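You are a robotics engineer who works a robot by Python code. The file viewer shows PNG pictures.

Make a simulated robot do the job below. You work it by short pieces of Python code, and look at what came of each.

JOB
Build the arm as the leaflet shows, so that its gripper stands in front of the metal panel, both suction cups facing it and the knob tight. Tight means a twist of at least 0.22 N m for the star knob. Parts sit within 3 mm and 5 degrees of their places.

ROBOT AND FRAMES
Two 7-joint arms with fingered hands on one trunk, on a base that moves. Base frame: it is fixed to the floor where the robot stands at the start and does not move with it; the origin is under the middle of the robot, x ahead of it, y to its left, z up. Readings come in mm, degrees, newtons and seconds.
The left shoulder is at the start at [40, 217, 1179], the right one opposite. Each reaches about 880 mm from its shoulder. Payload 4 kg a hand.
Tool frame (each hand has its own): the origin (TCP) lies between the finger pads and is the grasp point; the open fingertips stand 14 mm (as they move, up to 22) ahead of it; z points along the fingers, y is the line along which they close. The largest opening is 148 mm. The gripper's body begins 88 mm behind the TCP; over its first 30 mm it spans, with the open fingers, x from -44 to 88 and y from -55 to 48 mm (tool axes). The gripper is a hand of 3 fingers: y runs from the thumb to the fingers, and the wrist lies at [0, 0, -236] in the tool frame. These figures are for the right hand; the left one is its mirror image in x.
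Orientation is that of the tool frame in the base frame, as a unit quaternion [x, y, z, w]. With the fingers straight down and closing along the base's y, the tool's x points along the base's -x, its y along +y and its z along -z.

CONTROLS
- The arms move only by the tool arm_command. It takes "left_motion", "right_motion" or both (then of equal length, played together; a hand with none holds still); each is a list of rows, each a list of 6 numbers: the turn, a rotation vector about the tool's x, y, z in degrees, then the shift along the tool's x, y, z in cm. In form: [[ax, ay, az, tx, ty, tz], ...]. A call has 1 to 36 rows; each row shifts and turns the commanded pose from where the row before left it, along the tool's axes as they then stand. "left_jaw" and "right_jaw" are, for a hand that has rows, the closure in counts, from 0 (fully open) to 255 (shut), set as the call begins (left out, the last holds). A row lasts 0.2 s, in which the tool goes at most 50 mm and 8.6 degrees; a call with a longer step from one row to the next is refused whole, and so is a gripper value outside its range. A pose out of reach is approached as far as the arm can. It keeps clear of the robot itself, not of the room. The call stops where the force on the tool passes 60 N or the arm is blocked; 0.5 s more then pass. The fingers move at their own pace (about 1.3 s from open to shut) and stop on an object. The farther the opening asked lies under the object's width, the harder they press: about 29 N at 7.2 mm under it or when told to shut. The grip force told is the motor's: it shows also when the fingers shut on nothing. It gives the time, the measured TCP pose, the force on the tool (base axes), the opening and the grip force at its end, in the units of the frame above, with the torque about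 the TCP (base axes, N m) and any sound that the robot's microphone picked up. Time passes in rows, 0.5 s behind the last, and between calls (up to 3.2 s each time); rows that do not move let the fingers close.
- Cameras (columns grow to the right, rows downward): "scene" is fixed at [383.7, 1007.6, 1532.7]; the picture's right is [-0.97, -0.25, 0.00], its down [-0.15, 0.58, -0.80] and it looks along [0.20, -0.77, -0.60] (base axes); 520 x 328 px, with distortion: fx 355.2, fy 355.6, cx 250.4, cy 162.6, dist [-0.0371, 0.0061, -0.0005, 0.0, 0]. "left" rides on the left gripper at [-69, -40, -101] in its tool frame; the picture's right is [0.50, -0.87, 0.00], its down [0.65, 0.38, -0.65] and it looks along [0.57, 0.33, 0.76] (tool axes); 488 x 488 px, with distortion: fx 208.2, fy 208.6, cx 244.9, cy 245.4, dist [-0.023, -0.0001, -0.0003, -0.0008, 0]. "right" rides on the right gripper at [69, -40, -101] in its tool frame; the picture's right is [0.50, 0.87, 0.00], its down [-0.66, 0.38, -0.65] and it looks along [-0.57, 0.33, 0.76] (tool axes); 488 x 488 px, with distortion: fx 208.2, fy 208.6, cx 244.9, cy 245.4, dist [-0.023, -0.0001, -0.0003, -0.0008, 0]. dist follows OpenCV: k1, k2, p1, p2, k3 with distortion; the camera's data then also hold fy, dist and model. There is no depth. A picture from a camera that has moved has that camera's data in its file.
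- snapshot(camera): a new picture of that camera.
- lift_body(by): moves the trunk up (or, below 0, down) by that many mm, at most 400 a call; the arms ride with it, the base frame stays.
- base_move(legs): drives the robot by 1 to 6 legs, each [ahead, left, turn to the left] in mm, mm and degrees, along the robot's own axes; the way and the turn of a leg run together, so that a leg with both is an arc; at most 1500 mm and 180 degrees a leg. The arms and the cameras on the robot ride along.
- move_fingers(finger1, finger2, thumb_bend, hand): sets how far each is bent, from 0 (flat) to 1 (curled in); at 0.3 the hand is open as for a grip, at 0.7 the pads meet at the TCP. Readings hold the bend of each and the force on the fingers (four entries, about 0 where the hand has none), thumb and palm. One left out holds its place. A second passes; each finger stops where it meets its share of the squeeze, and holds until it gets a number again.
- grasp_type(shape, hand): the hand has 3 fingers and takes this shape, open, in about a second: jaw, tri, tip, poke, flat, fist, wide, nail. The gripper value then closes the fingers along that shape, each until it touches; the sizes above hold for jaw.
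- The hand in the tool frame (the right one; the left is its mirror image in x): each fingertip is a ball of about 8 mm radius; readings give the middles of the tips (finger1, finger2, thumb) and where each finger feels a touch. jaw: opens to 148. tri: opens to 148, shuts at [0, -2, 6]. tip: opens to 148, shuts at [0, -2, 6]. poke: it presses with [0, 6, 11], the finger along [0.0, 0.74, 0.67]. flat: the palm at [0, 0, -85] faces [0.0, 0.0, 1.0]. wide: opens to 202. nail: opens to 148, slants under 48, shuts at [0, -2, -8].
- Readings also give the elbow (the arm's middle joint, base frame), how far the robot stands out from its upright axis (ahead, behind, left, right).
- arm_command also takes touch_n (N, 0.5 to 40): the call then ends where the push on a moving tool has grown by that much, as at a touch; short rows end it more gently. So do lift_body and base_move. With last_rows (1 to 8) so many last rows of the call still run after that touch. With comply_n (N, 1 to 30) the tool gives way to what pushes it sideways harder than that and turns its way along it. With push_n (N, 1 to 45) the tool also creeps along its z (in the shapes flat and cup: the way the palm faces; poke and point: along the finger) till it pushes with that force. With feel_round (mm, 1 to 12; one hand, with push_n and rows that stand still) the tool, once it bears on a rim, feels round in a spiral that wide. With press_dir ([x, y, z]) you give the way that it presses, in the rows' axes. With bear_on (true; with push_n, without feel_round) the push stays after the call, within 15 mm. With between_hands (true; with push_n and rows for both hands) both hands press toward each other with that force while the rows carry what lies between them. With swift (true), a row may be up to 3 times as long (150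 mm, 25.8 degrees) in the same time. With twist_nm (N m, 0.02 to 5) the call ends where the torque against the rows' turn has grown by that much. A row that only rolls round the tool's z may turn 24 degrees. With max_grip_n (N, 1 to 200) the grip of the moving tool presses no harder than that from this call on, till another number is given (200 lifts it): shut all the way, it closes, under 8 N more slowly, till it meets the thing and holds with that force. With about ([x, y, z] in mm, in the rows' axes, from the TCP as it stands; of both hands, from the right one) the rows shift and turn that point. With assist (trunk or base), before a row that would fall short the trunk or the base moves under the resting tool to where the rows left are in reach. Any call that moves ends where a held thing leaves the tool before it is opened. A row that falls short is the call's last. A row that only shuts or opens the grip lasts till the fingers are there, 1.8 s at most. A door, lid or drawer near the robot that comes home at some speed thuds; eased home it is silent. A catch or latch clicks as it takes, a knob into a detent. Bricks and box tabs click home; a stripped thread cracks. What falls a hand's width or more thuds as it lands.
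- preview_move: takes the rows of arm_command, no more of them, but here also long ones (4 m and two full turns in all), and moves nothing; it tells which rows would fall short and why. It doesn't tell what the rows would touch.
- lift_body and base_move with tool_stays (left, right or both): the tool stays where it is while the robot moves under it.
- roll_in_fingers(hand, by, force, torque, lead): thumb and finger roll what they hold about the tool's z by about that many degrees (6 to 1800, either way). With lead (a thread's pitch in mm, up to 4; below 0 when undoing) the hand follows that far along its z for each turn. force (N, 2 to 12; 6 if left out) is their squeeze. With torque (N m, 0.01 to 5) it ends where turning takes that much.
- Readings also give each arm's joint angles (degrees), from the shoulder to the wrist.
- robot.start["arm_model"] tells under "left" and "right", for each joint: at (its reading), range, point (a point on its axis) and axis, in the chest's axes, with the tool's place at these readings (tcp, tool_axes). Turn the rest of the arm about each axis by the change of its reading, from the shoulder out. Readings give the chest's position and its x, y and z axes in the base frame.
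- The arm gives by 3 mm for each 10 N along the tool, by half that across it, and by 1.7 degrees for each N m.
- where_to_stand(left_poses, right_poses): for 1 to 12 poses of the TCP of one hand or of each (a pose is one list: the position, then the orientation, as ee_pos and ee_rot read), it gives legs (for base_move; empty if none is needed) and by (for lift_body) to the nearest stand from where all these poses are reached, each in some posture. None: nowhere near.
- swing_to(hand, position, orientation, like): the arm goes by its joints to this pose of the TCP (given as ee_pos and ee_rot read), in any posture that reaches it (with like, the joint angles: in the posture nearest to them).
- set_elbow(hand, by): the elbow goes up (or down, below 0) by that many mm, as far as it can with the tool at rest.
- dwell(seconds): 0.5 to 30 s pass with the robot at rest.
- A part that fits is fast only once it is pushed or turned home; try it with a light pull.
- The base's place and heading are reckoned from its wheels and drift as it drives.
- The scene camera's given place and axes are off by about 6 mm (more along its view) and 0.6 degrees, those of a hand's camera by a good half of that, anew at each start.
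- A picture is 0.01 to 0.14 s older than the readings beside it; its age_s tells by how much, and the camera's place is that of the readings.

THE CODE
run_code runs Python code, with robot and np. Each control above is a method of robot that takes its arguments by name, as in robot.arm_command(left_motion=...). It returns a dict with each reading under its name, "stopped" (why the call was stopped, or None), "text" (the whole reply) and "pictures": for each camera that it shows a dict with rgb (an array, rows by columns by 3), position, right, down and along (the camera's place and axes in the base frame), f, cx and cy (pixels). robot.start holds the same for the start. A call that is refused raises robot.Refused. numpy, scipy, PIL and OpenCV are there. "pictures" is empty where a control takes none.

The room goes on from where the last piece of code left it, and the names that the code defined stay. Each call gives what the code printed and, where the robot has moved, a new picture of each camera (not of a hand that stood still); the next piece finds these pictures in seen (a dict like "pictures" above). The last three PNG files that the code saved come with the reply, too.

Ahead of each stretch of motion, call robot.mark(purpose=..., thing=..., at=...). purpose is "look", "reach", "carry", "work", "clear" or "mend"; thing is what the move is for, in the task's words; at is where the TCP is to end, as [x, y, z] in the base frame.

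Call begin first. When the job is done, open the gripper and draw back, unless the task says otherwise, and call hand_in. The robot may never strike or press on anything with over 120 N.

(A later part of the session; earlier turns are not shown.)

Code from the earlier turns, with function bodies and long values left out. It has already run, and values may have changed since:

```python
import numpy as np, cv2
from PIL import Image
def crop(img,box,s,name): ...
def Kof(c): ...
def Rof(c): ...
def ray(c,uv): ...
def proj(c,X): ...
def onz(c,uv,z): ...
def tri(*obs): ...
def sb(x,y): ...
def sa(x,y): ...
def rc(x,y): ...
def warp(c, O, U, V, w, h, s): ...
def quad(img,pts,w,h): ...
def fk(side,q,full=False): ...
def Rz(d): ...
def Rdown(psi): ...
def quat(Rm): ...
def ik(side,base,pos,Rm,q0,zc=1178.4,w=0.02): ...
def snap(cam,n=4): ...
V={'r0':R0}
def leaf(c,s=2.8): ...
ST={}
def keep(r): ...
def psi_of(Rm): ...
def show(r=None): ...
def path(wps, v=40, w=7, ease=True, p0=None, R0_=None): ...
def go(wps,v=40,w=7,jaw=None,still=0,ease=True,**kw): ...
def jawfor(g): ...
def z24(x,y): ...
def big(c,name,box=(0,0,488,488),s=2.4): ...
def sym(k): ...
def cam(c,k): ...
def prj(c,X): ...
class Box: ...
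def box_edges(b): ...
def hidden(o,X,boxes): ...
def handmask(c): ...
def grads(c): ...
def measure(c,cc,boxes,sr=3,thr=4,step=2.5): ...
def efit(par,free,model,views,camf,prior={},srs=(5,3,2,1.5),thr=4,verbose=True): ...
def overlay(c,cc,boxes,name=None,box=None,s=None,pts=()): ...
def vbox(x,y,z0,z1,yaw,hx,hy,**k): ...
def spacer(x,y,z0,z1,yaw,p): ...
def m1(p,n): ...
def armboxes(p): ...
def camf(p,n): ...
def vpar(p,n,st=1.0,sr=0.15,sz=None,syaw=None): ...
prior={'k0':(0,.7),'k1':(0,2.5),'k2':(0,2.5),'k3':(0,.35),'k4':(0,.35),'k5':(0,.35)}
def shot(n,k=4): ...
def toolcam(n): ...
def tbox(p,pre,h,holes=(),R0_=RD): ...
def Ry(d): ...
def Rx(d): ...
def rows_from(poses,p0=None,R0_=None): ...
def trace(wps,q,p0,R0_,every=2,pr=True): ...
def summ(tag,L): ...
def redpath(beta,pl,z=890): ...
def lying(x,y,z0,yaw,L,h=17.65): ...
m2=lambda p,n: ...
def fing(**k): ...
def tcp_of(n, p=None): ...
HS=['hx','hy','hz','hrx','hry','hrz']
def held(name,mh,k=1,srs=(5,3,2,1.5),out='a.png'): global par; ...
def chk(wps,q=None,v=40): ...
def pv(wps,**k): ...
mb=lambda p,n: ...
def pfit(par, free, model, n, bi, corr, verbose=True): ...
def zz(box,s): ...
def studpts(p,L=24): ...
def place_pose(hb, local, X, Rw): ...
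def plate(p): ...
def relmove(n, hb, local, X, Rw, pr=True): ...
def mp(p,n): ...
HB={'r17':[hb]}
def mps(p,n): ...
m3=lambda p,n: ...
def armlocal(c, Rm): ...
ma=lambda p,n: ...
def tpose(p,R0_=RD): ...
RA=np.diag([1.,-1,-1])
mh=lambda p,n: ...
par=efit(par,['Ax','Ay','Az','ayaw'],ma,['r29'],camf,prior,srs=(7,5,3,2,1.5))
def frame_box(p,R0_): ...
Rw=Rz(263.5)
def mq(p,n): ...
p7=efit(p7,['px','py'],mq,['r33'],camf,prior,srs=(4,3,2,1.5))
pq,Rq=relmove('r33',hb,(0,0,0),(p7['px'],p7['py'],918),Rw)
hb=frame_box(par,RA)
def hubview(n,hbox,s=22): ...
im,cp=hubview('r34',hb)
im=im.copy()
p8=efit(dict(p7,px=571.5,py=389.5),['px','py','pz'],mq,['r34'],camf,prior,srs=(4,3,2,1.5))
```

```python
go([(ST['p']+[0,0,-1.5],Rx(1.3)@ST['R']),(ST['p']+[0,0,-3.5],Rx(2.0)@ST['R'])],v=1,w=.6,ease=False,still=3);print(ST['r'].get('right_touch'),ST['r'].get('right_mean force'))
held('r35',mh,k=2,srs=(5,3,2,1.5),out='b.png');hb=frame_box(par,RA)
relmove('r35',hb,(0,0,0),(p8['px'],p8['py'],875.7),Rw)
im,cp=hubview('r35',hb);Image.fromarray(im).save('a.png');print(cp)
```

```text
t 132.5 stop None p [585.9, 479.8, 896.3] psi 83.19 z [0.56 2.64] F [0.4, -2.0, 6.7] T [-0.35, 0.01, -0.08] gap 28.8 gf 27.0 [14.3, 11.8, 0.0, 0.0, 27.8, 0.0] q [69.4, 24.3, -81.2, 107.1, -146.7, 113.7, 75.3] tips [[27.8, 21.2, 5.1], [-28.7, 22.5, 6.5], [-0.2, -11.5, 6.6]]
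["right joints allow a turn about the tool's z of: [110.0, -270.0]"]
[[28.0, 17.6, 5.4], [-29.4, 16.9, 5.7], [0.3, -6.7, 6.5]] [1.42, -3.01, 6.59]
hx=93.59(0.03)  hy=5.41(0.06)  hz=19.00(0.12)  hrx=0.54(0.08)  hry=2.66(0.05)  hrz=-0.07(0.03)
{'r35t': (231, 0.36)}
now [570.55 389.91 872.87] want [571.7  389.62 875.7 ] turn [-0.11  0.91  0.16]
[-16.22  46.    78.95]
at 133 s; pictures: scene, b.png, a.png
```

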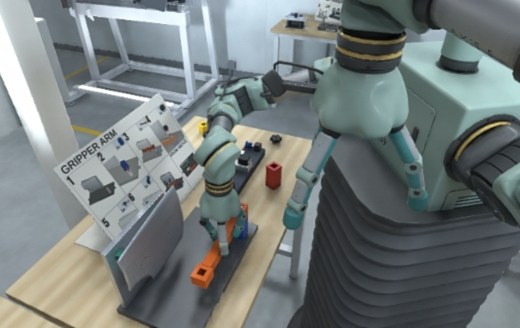

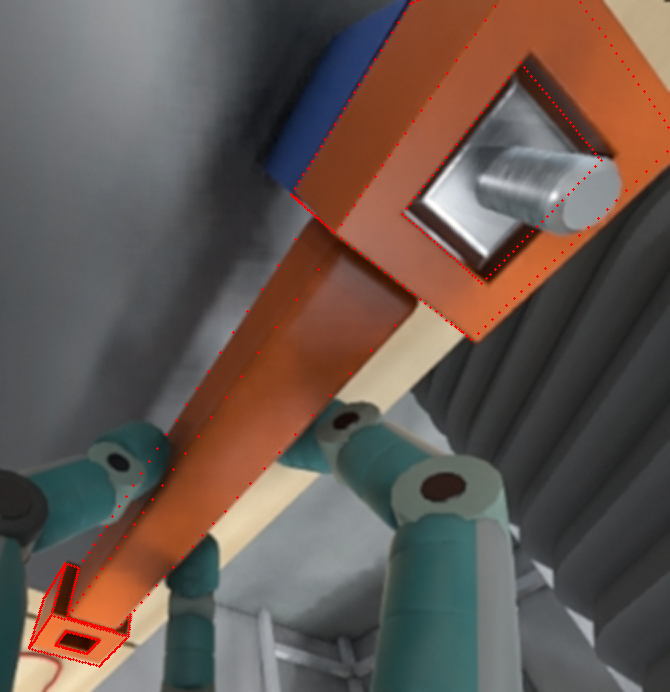

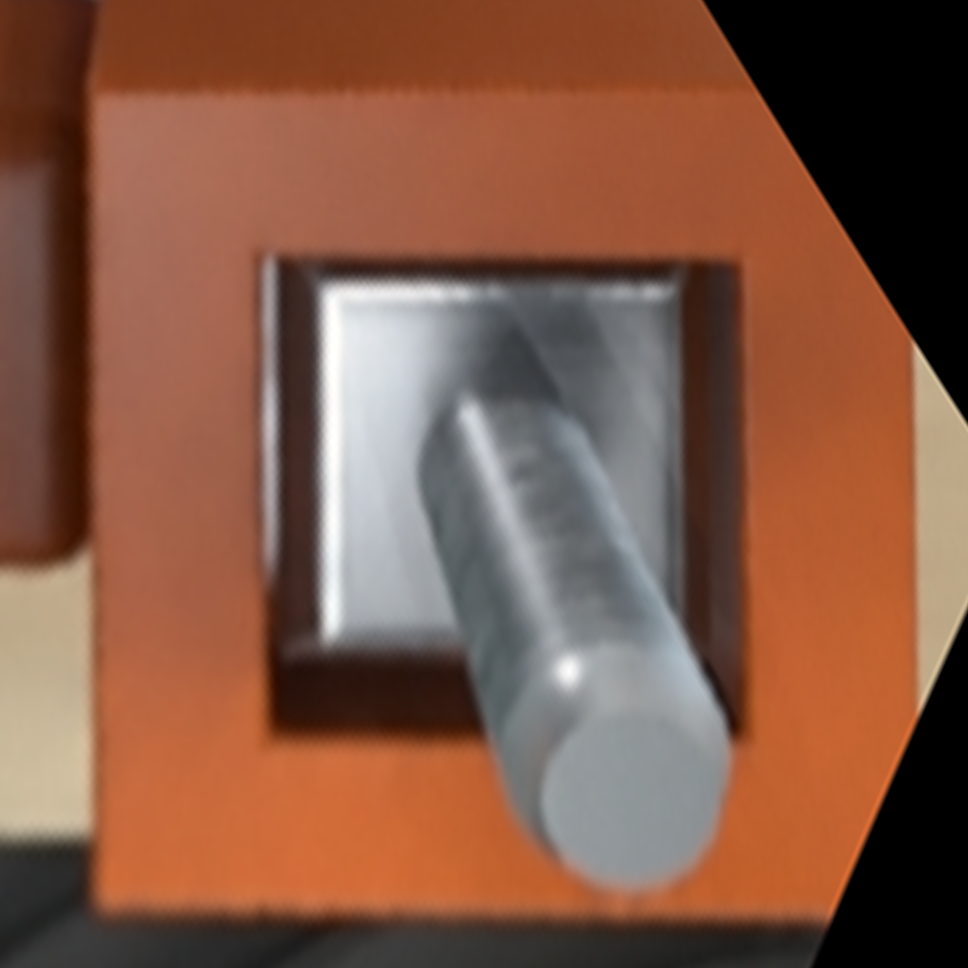

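```python
par.update(hx=93.7,hy=5,hz=15.8,hrx=-.4,hry=3.6,hrz=-.2)
par=efit(par,HS,mh,['r35t'],camf,prior,srs=(6,4,3,2,1.5));overlay(V['r35t'],camf(par,'r35t'),mh(par,''),'b.png');hb=frame_box(par,RA)
relmove('r35',hb,(0,0,0),(p8['px'],p8['py'],875.7),Rw)
im,cp=hubview('r35',hb);Image.fromarray(im).save('a.png');print(cp)
Image.fromarray(np.hstack([cv2.resize(V[n]['rgb'][0:130,270:380],None,fx=6,fy=6,interpolation=cv2.INTER_CUBIC) for n in ('r34','r35')])).save('c.png')
```

```text
hx=94.36(0.02)  hy=4.50(0.05)  hz=14.98(0.08)  hrx=-0.40(0.08)  hry=4.02(0.03)  hrz=-0.37(0.02)
{'r35t': (260, 0.26)}
now [571.32 388.84 876.85] want [571.7  389.62 875.7 ] turn [ 1.13 -0.18 -0.17]
[-14.19  43.26  76.07]
at 133 s; pictures: b.png, a.png, c.png
```

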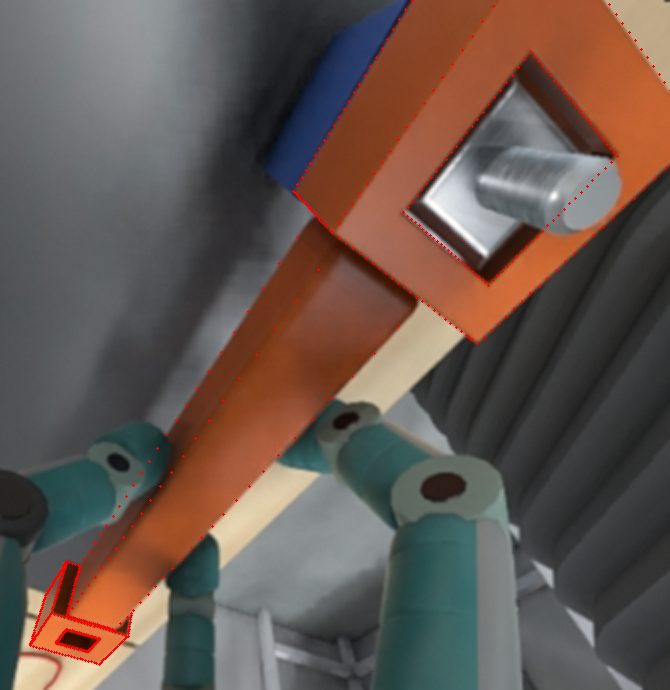

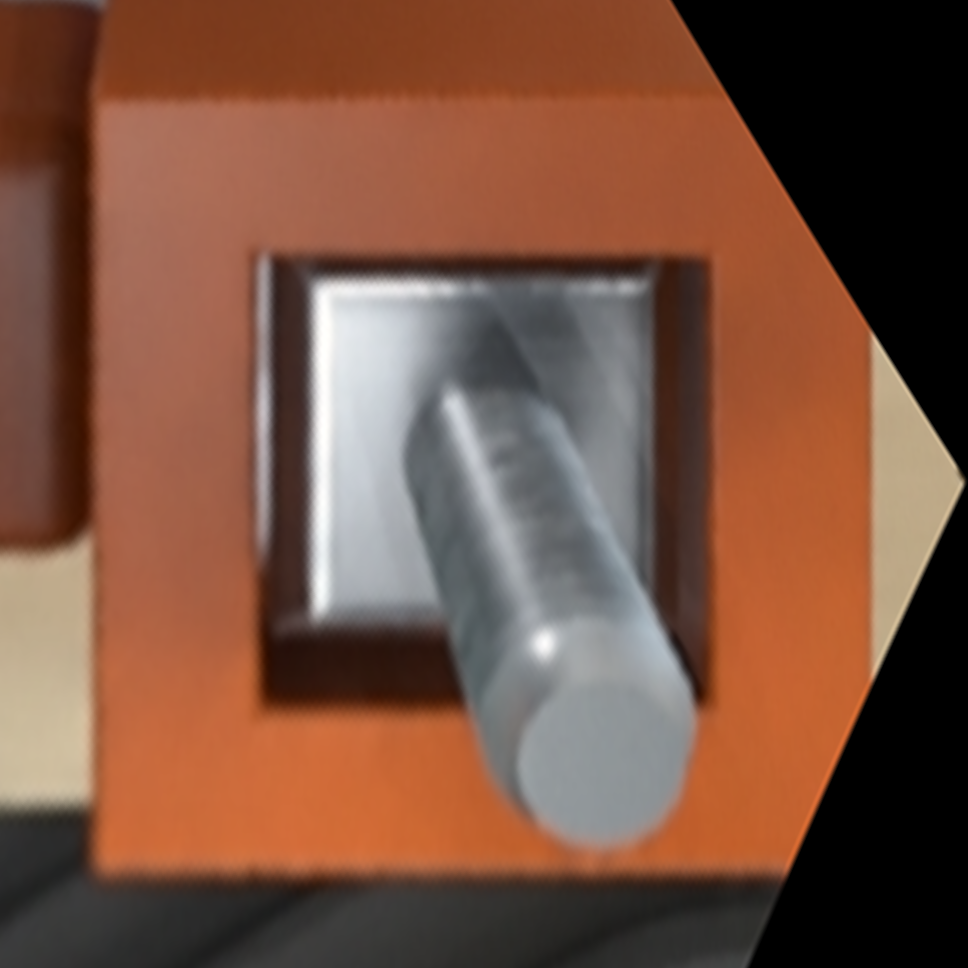

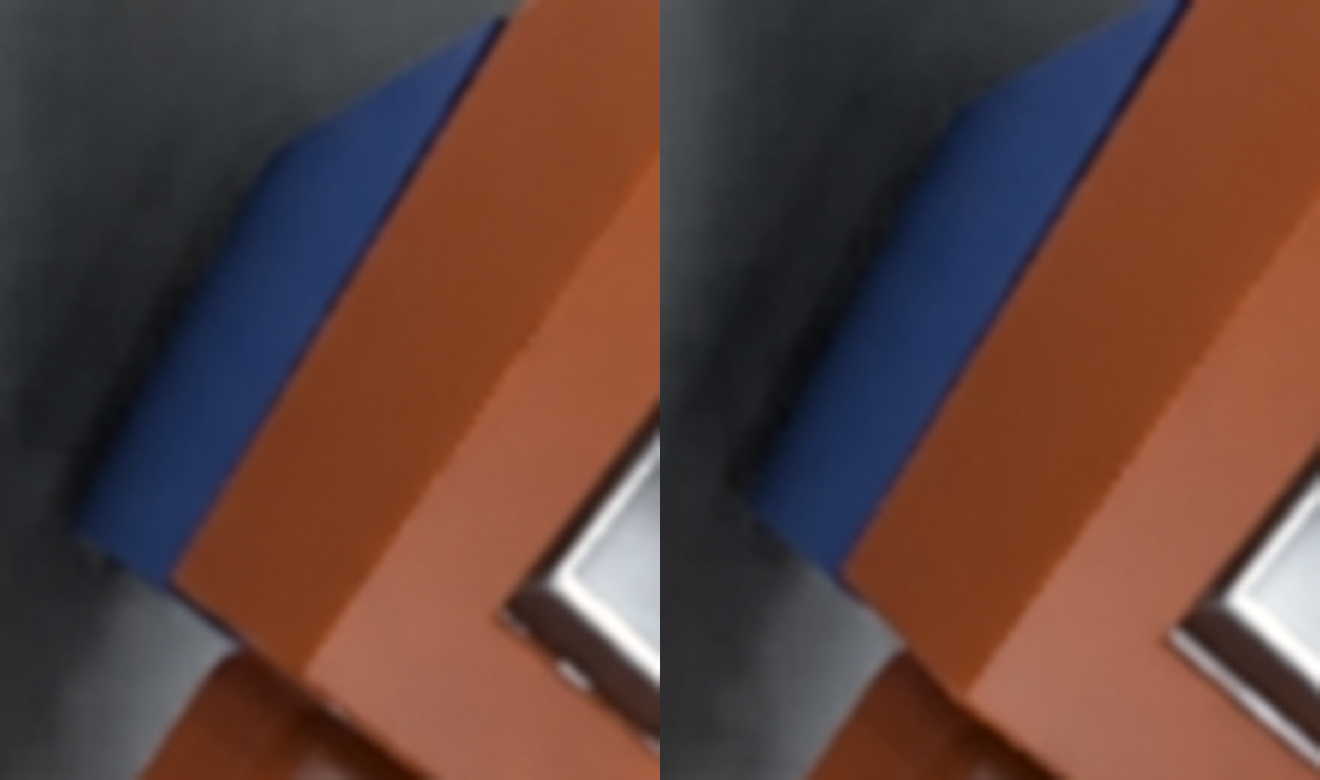

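```python
p9=dict(par,gap=0,sH=60,sh=17.8,pz=816.4,pH=96.2,px=571.7,py=390)
msp=lambda p,n:[mps(p,n)[3],mps(p,n)[1]]
p9=efit(p9,['px','py','pz','pH','r20_3','r20_4','r20_5'],msp,['r20'],camf,prior,srs=(2,1.5,1.2))
c=camf(p9,'r20');Q=Rz(p9['pyaw']);o=np.array([p9['px'],p9['py'],p9['pz']+60])
print('camera',Q.T@(c['position']-o))
ims=[]
for yy in (-17.8,-10,-3):
    im=warp(c,o+Q@np.array([22,yy,66]),-Q[:,0],(0,0,-1),44,76,11).copy()
    for zz_ in range(0,66,5): cv2.line(im,(0,int((66-zz_)*11)),(40 if zz_%10 else 70,int((66-zz_)*11)),(255,0,0),1)
    ims.append(im)
Image.fromarray(np.hstack(ims)).save('a.png')
```

```text
px=572.16(0.33)  py=389.10(0.32)  pz=816.10(0.57)  pH=95.57(0.20)  r20_3=-0.17(0.26)  r20_4=0.32(0.07)  r20_5=-0.36(0.14)
{'r20': (117, 0.14)}
camera [  18.31 -132.65    5.83]
at 133 s; pictures: a.png
```

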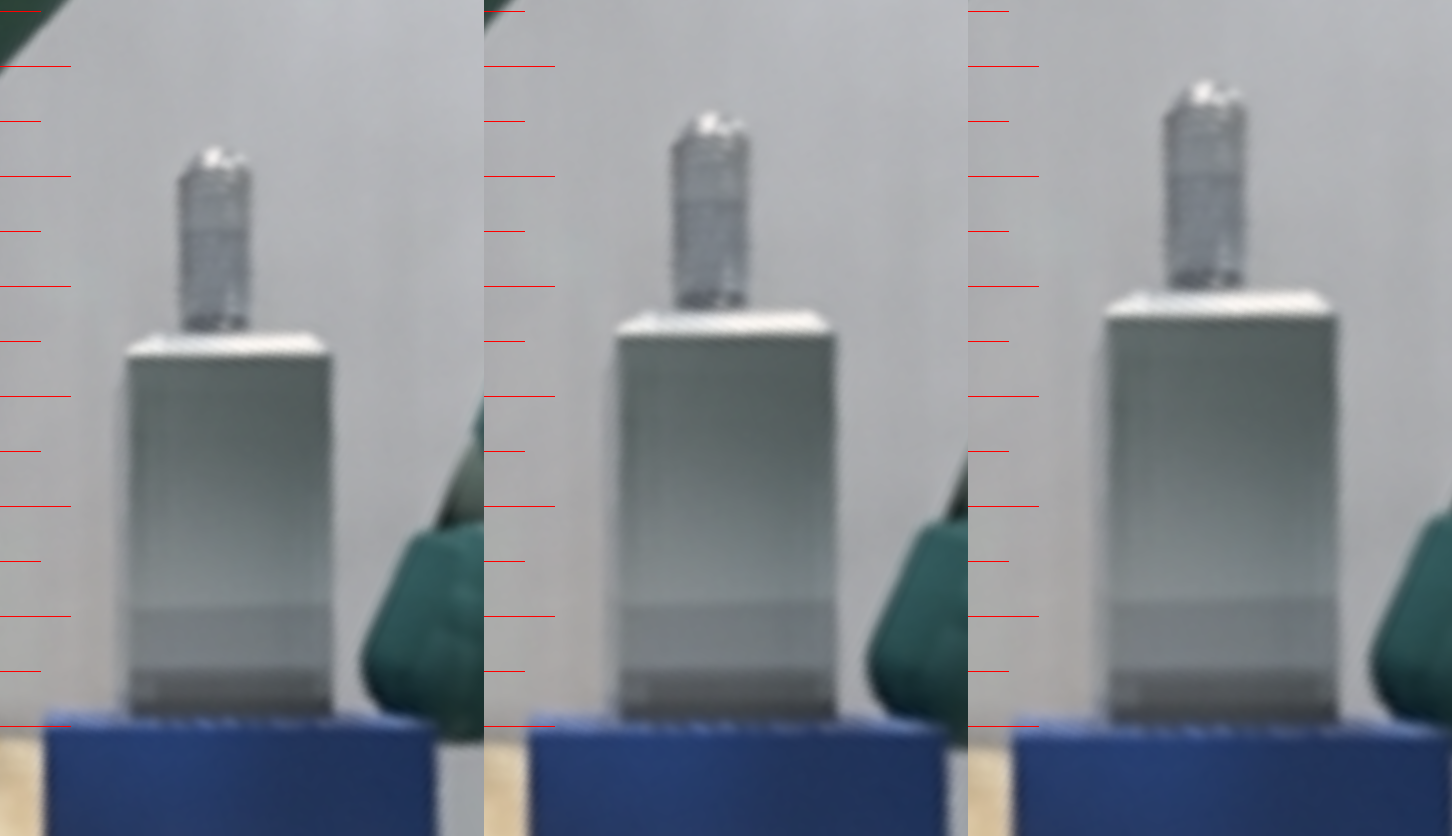

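```python
robot.mark(purpose='clear',thing='orange arm',at=[590,470,965])
fing(finger1=0.49,finger2=0.49,thumb_bend=0.49)
shot('r36',3)
robot.mark(purpose='reach',thing='star knob',at=[580,-93,822])
wps=[((588,476,955),Rdown(85)),((640,330,985),Rdown(105)),((640,40,945),Rdown(150)),((582,-93,878),Rdown(180))]
chk(wps);pv(path(wps,42,8))
go(wps,v=42,w=8,still=1)
shot('r37');big(V['r37'],'a.png',(150,100,350,300),5)
c=camf(par,'r37');Image.fromarray(warp(c,(620,-53,826),(0,-1,0),(-1,0,0),80,80,12)).save('b.png');print(c['position'])
```

```text
t 133.9 stop None p [586.1, 481.1, 891.7] psi 83.11 z [0.42 2.98] F [-0.5, 0.4, -0.9] T [-0.01, 0.0, -0.03] gap 67.1 gf 0.3 [0.2, 0.2, 0.0, 0.0, 0.0, 0.0] q [68.8, 24.5, -81.1, 107.1, -147.0, 112.9, 75.4] tips [[42.0, 24.9, 6.0], [-41.2, 24.8, 6.1], [-0.2, -46.4, 5.5]]
  bend [0.49, 0.49, 0.49] touch None
 end [  74.  108. -103.  113. -117.   73.  -79.    0.  358. -195. 1246.] min|j6| 73.0 maxj4 125.0 j5 -145.0 maxj2 108.0 err 0.0 step 11.0
every row is in reach
t 138.9 stop None p [583.1, -92.9, 879.6] psi -179.89 z [-0.12  0.57] F [-0.8, -0.3, -1.0] T [0.01, 0.01, 0.0] gap 65.7 gf 0.0 [0.0, 0.0, 0.0, 0.0, 0.1, 0.1] q [71.6, 108.8, -101.8, 113.3, -115.9, 71.2, -78.7] tips [[41.1, 23.9, 6.5], [-41.2, 24.8, 6.1], [-0.2, -46.4, 5.5]]
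["right joints allow a turn about the tool's z of: [290.0, -90.0]"]
[654.8  -53.55 979.9 ]
at 139 s; pictures: scene, right, a.png, b.png
```

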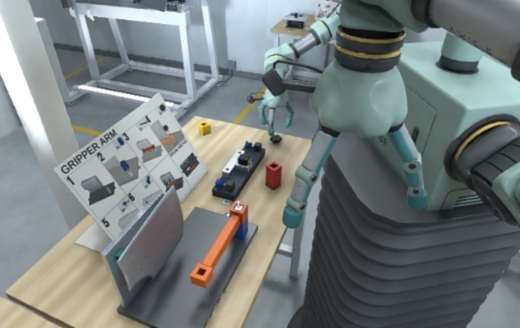

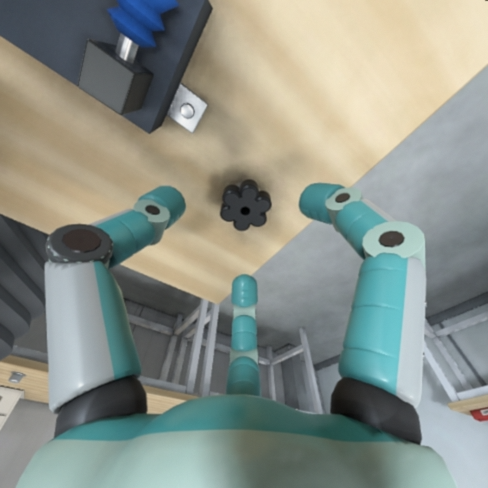

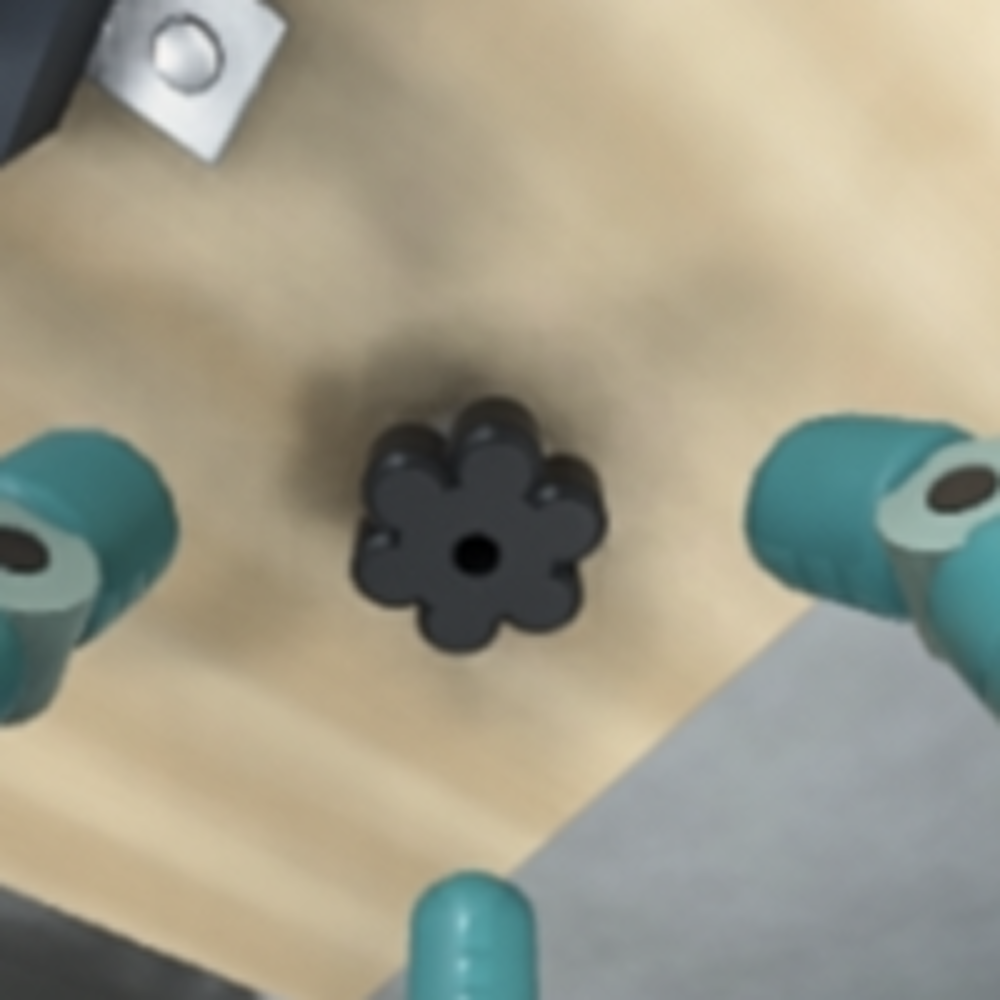

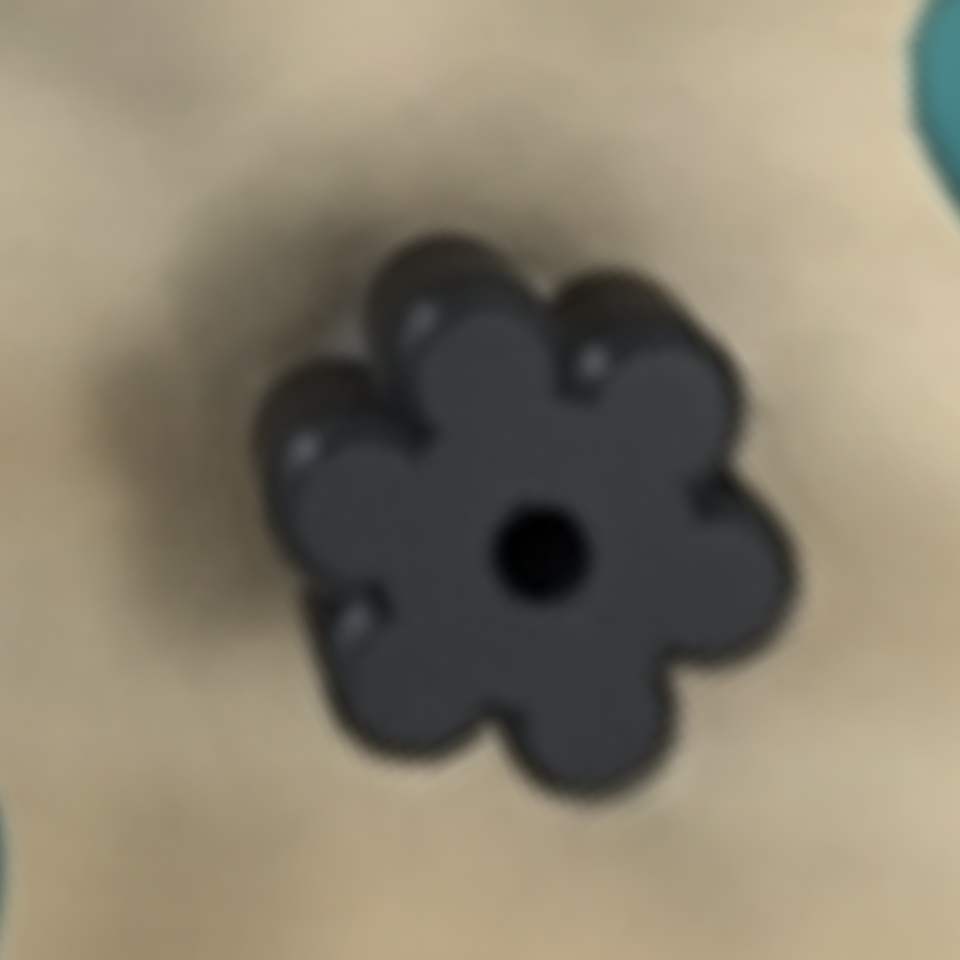

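```python
z=zz((150,100),5);uvk=z(477,554)
ims=[]
for n in ['r24','r29','r3','r12']:
    c=camf(par,n);X=np.array([578,-96,815.]);d=X-c['position'];d[2]=0;d/=np.linalg.norm(d);rt=np.array([d[1],-d[0],0])
    im=warp(c,X-40*rt+[0,0,35],rt,(0,0,-1),80,70,6).copy();print(n,(c['position']-X).round(0))
    for zz_ in range(800,850,10): cv2.line(im,(0,int((850-zz_)*6)),(30,int((850-zz_)*6)),(255,0,0),1)
    ims.append(im)
Image.fromarray(np.vstack([np.hstack(ims[:2]),np.hstack(ims[2:])])).save('a.png')
print(tri((camf(par,'r37'),uvk),(camf(par,'r0'),rc(337,123))))
for n,bx in [('r24',(255,325,295,360))]: big(V[n],'b.png',bx,20)
```

```text
r24 [342. 147. 169.]
r29 [343. 140. 114.]
r3 [189. -36. 183.]
r12 [23. -8. 83.]
(array([575.5, -96.7, 829.2]), [0.6, 0.6])
at 139 s; pictures: a.png, b.png
```

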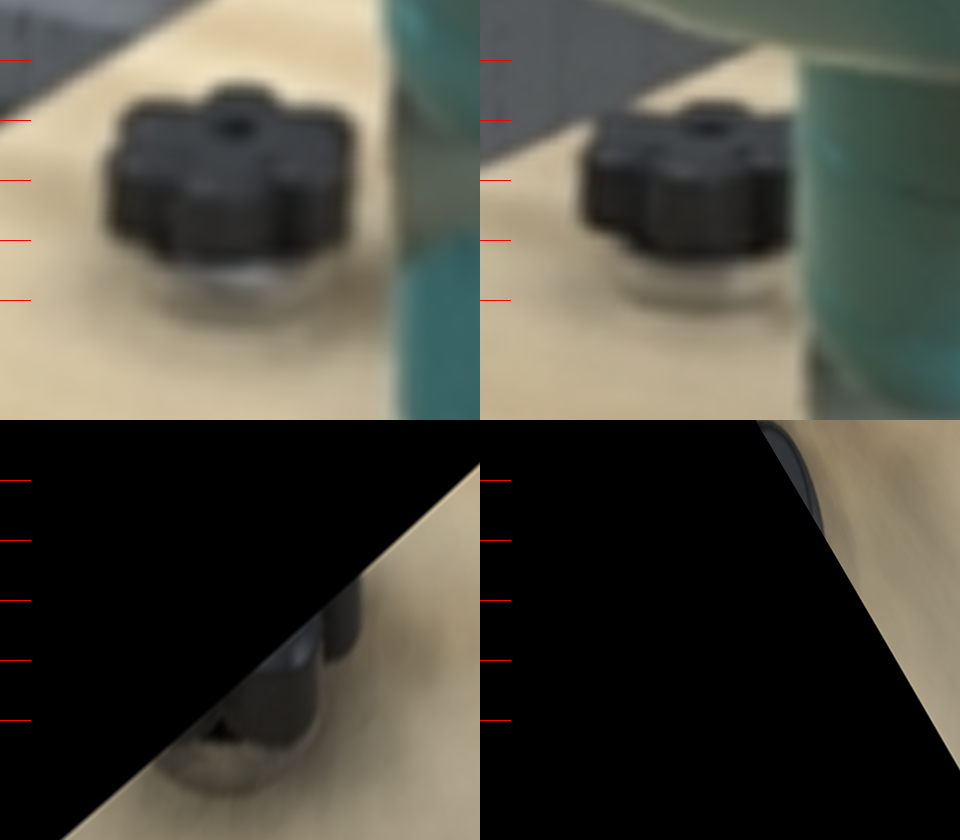

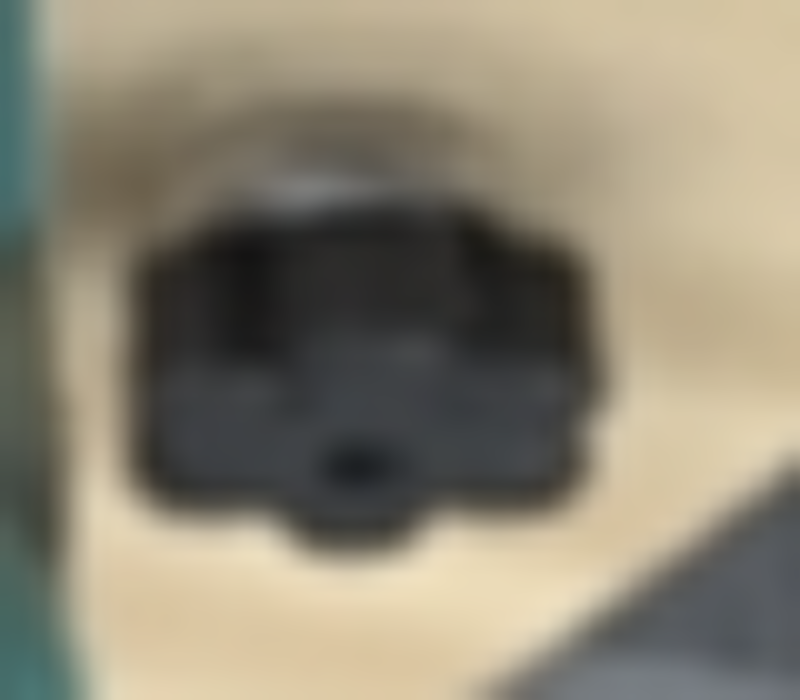

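```python
pt,Rt=tcp_of('r37');K=onz(camf(par,'r37'),uvk,829);print(K,ST['p']-pt)
keep(robot.grasp_type(shape='tri',hand='right'));show()
pg=K+[0,0,-0.5]+(ST['p']-pt)
go([(pg+[0,0,22],Rdown(194)),(pg,Rdown(196.7))],v=14,jaw=jawfor(64),still=2)
shot('r38');big(V['r38'],'a.png',(150,130,350,330),5)
def toolview(n,zt,s=12,w=80):
    c=camf(par,toolcam(n));im=warp(c,(-w/2,-w/2,zt),(1,0,0),(0,1,0),w,w,s).copy();m=int(w/2*s)
    cv2.drawMarker(im,(m,m),(0,255,0),cv2.MARKER_CROSS,30,1)
    for a in (30,150,270): cv2.line(im,(int(m+14*s*np.cos(np.radians(a))),int(m+14*s*np.sin(np.radians(a)))),(int(m+30*s*np.cos(np.radians(a))),int(m+30*s*np.sin(np.radians(a)))),(255,0,0),1)
    return im
pt,Rt=tcp_of('r38');Image.fromarray(toolview('r38',pt[2]-829)).save('b.png');print(pt)
```

```text
[575.64 -97.3  829.  ] [ 0.45 -0.94 -0.66]
t 139.8 stop None p [583.1, -92.7, 879.6] psi 179.89 z [-0.11  0.46] F [-0.5, 0.5, -0.5] T [0.03, -0.03, 0.04] gap 139.2 gf 0.1 [0.0, 0.0, 0.0, 0.0, 0.1, 0.0] q [71.6, 108.7, -101.8, 113.3, -115.9, 71.2, -78.6] tips [[70.0, 41.0, 5.8], [-68.9, 40.6, 6.4], [0.9, -78.6, 6.8]]
t 141.9 stop None p [577.6, -98.1, 826.9] psi -163.20 z [ 0.16 -0.32] F [0.1, -0.2, -0.4] T [0.02, 0.02, 0.0] gap 54.2 gf 0.0 [0.0, 0.1, 0.1, 0.0, 0.1, 0.0] q [71.4, 104.5, -112.3, 109.8, -117.0, 59.1, -88.6] tips [[24.9, 15.5, 3.9], [-25.2, 14.9, 3.5], [0.1, -34.9, 5.0]]
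["right joints allow a turn about the tool's z of: [300.0, -80.0]"]
[575.79 -95.09 827.52]
at 142 s; pictures: scene, right, a.png, b.png
```

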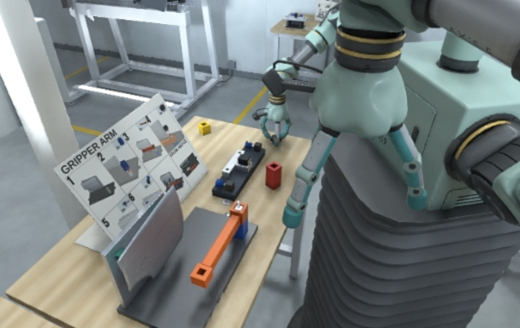

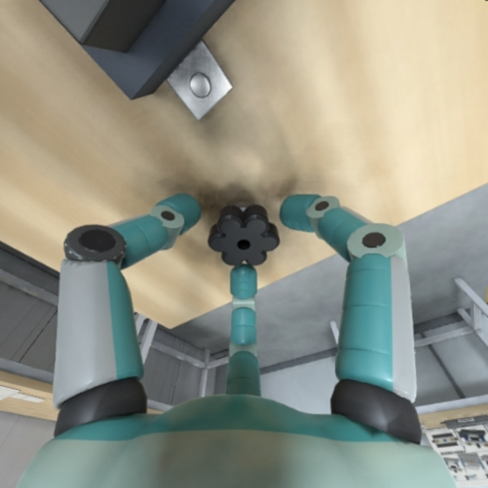

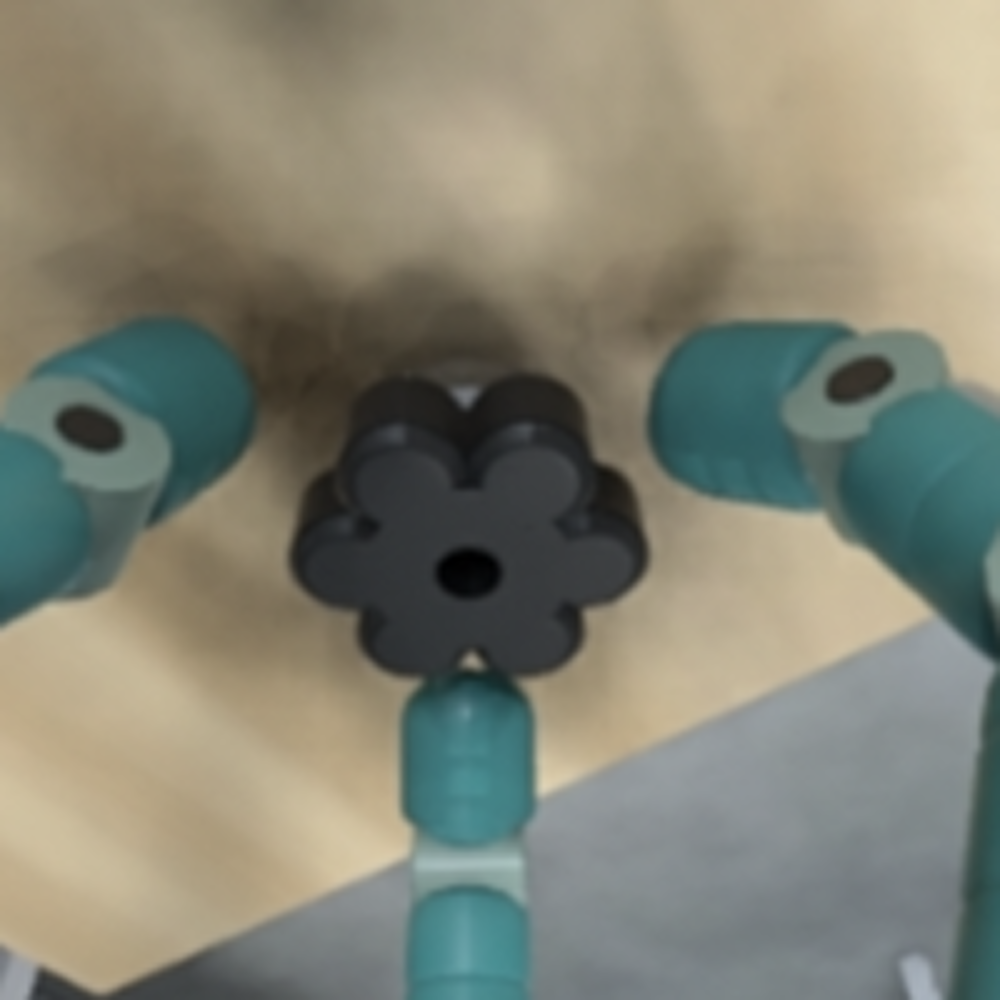

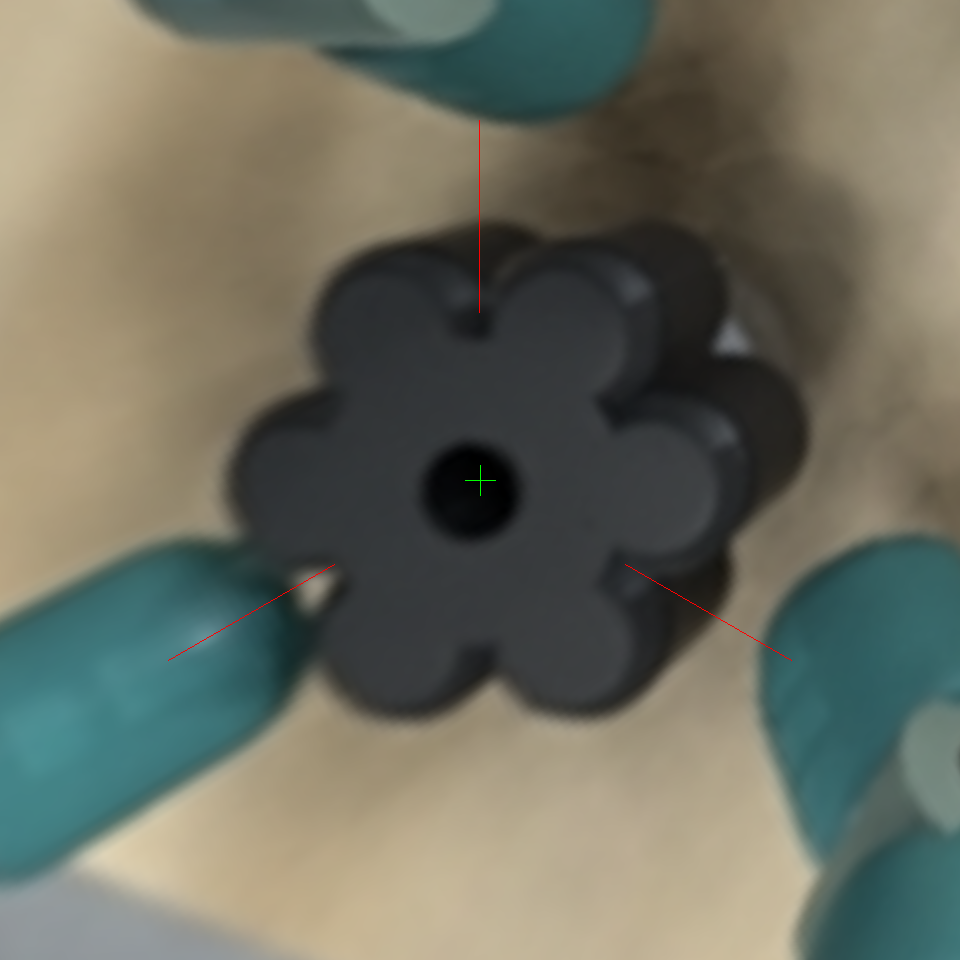

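```python
r=keep(robot.arm_command(right_motion=[[0]*6]*6,right_jaw=jawfor(30),max_grip_n=14));show();print(r.get('right_touch'),r['right_bend'])
keep(robot.dwell(seconds=0.7));show();print(ST['r'].get('right_touch'))
shot('r39',2);pt,Rt=tcp_of('r39');Image.fromarray(toolview('r39',pt[2]-829)).save('b.png')
```

```text
t 144.0 stop None p [577.6, -98.0, 826.8] psi -163.20 z [ 0.03 -0.23] F [0.1, -0.2, -0.1] T [-0.03, 0.0, -0.03] gap 38.6 gf 13.9 [10.4, 10.5, 0.1, 0.1, 10.5, 0.1] q [71.4, 104.5, -112.3, 109.8, -117.0, 59.1, -88.5] tips [[21.0, 12.5, 3.8], [-21.0, 11.6, 5.4], [0.0, -24.8, 4.7]]
["right joints allow a turn about the tool's z of: [300.0, -80.0]"]
[[16.7, 9.9, 3.4], [-17.4, 9.2, 4.4], [0.1, -18.9, 5.0]] [0.62, 0.62, 0.6]
t 144.7 stop None p [577.6, -98.1, 826.8] psi -163.20 z [ 0.03 -0.23] F [-0.2, -0.4, 0.6] T [0.0, 0.03, 0.01] gap 38.6 gf 13.8 [10.4, 10.4, 0.1, 0.0, 10.5, 0.0] q [71.4, 104.5, -112.3, 109.8, -117.0, 59.1, -88.5] tips [[21.0, 12.5, 3.8], [-21.0, 11.6, 5.4], [0.0, -24.8, 4.7]]
[[16.9, 10.1, 3.9], [-16.4, 9.7, 4.3], [-0.1, -19.3, 4.8]]
at 145 s; pictures: scene, right, b.png
```

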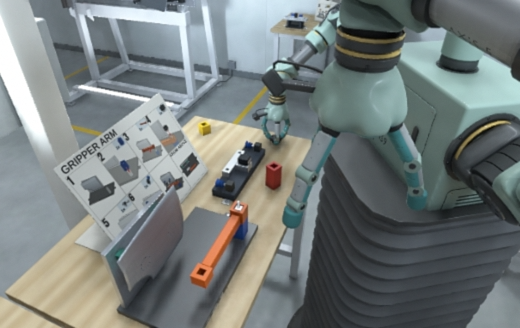

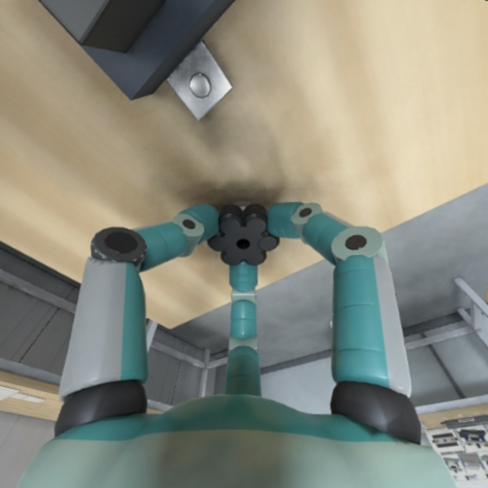

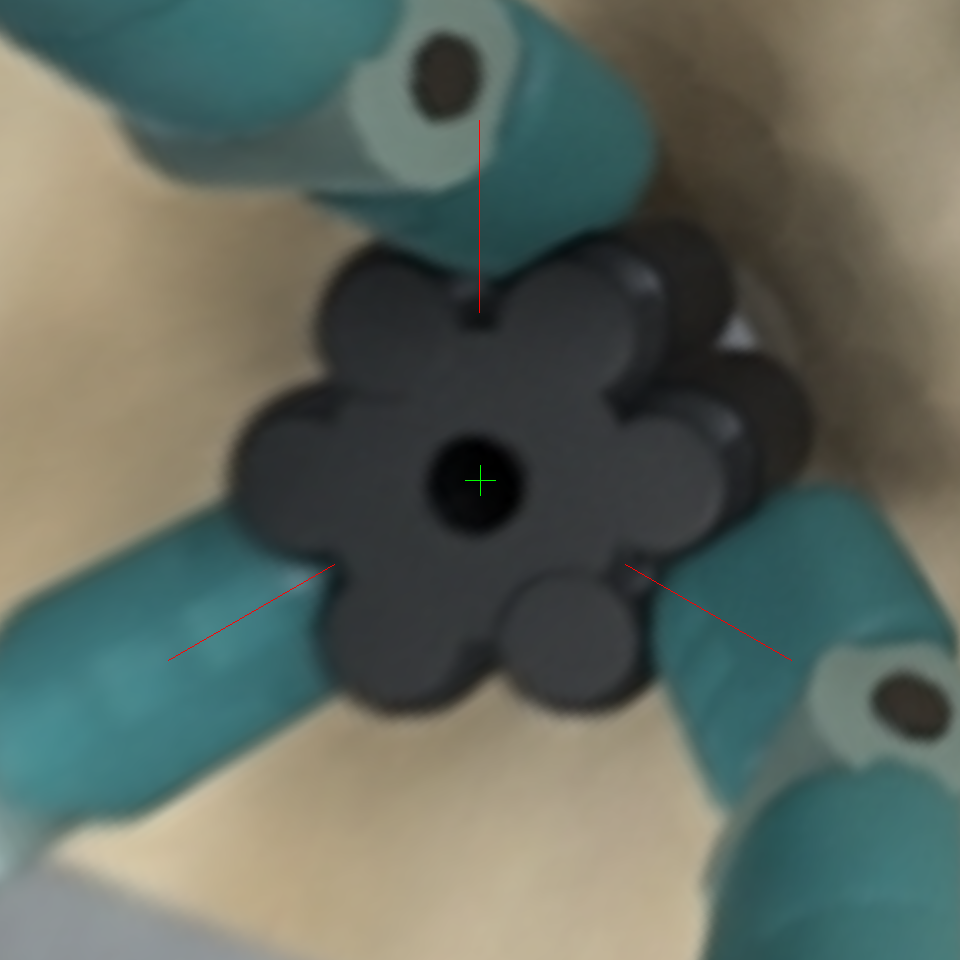

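```python
robot.mark(purpose='carry',thing='star knob onto the stud',at=[571,389,957])
wps=[((580,-95,870),Rdown(198)),((640,40,945),Rdown(228)),((620,280,985),Rdown(280)),((571.5,389.3,982),Rdown(310))]
chk(wps);pv(path(wps,38,8))
go(wps,v=38,w=8,still=1);print(ST['r'].get('right_touch'))
shot('r40');big(V['r40'],'a.png',(130,100,370,340),4)
Image.fromarray(toolview('r40',-1.5)).save('b.png')
```

```text
end [  87.   37.  -88.  123. -128.  111. -144.    0.  647.  120. 1212.] min|j6| 64.0 maxj4 127.0 j5 -129.0 maxj2 108.0 err 0.0 step 7.0
every row is in reach
t 149.6 stop None p [570.4, 389.3, 982.2] psi -50.16 z [-0.16  0.2 ] F [-0.3, 0.7, -0.2] T [0.0, 0.0, 0.0] gap 38.1 gf 13.7 [10.9, 11.0, 0.0, 0.1, 12.4, 0.0] q [85.5, 37.1, -87.6, 124.6, -129.8, 111.8, -143.3] tips [[21.0, 12.5, 3.8], [-21.0, 11.6, 5.4], [0.0, -24.8, 4.7]]
["right joints allow a turn about the tool's z of: [340.0, -40.0]"]
[[17.7, 8.9, 4.5], [-16.1, 9.4, 5.1], [0.3, -18.0, 5.5]]
at 150 s; pictures: scene, right, a.png, b.png
```

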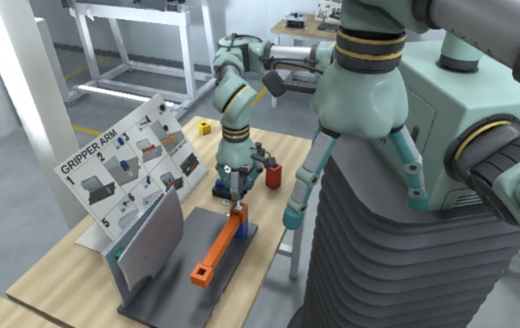

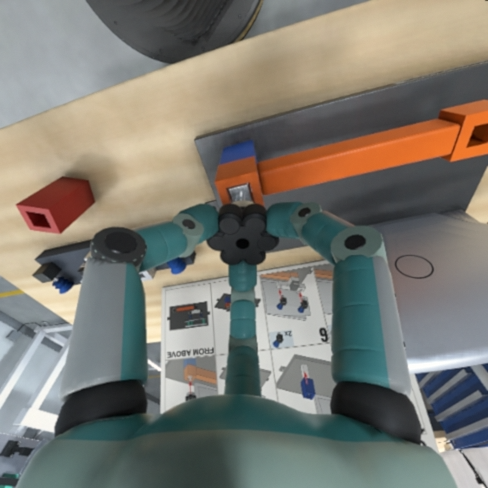

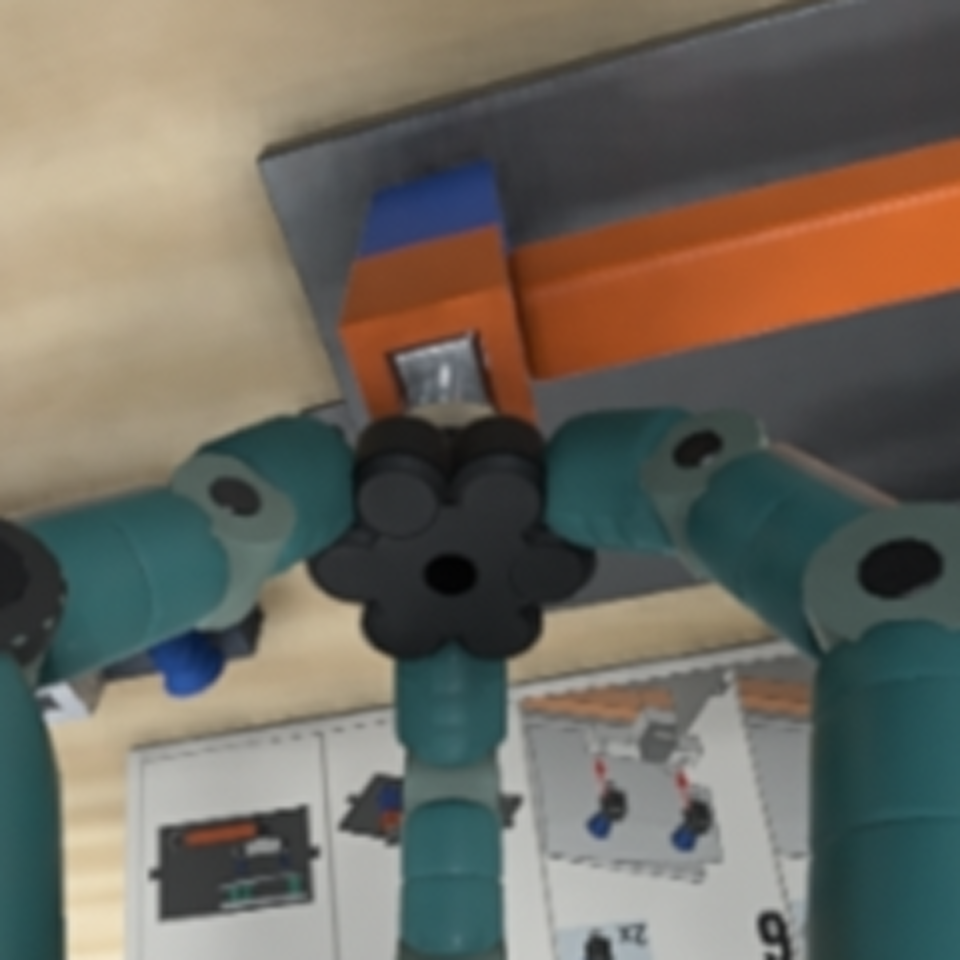

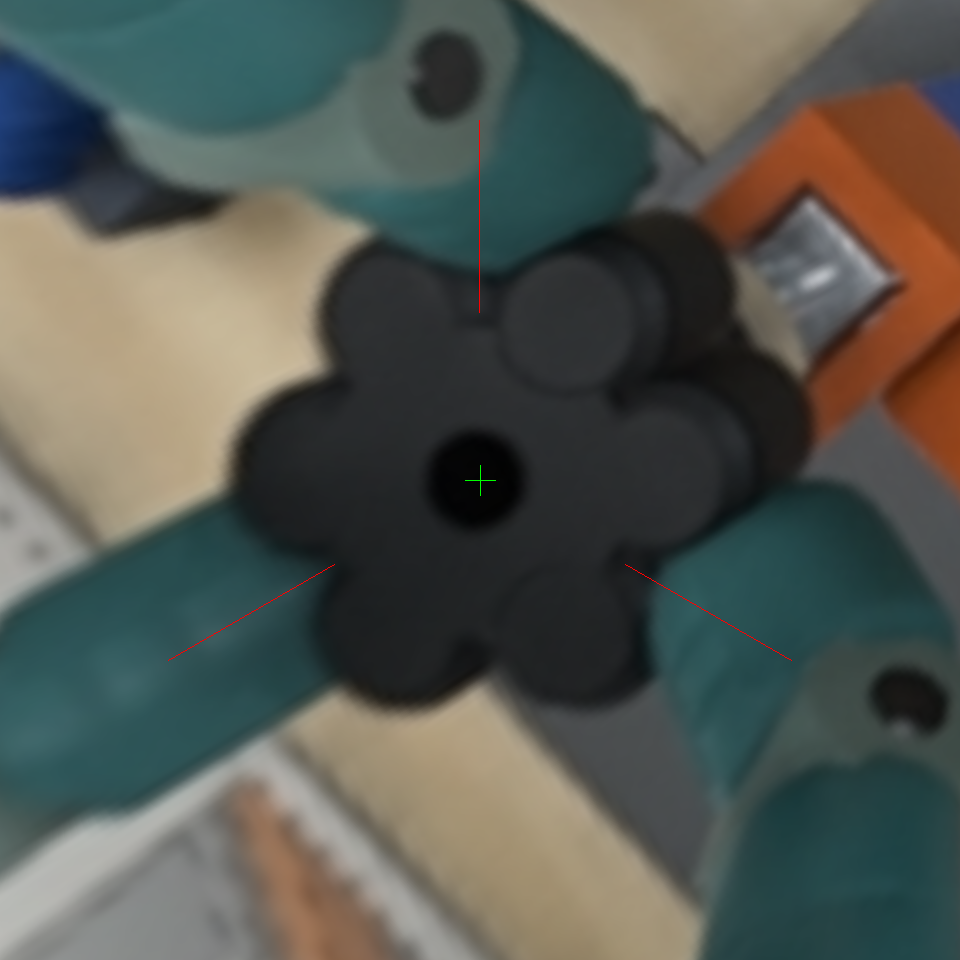

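```python
def built(p):
    Ra=Rz(p['Byaw'])@Ry(p['Bpit'])@Rx(p['Brol'])
    return armlocal(np.array([p['Bx'],p['By'],p['Bz']]),Ra)+[vbox(p['Bx'],p['By'],p['Bz']-60.3,p['Bz']-.3,p['pyaw'],17.8,17.8)]
def mk(p,n):
    B=built(p)
    if n in HB:
        pt,Rt=tcp_of(n);B+=[Box(pt+Rt@b.c,Rt@b.R,b.h+1.5,ghost=True) for b in HB[n]]
    return B
par.update(Bx=571.5,By=389.5,Bz=876.5,Byaw=263.5,Bpit=-1,Brol=0)
HB['r40']=[Box((0,0,12),np.eye(3),(19,19,14))]
par=efit(par,['Bx','By','Bz','Byaw','Bpit'],mk,['r40'],camf,prior,srs=(5,3,2,1.5))
overlay(V['r40'],camf(par,'r40'),mk(par,'r40'),'a.png',box=(190,80,488,240),s=4)
pt,Rt=tcp_of('r40');hub=built(par)[0];top=hub.c+hub.R[:,2]*20
print('hub top',top,'knob bottom',pt+Rt@np.array([-.3,0,26.5]),'reading-cam',ST['p']-pt)
```

```text
Bx=570.06(0.16)  By=386.65(0.05)  Bz=877.70(0.44)  Byaw=263.32(0.05)  Bpit=-1.07(0.15)
{'r40': (262, 0.26)}
hub top [570.15 387.39 917.69] knob bottom [568.91 389.77 955.6 ] reading-cam [ 1.61 -0.7   0.1 ]
at 150 s; pictures: a.png
```

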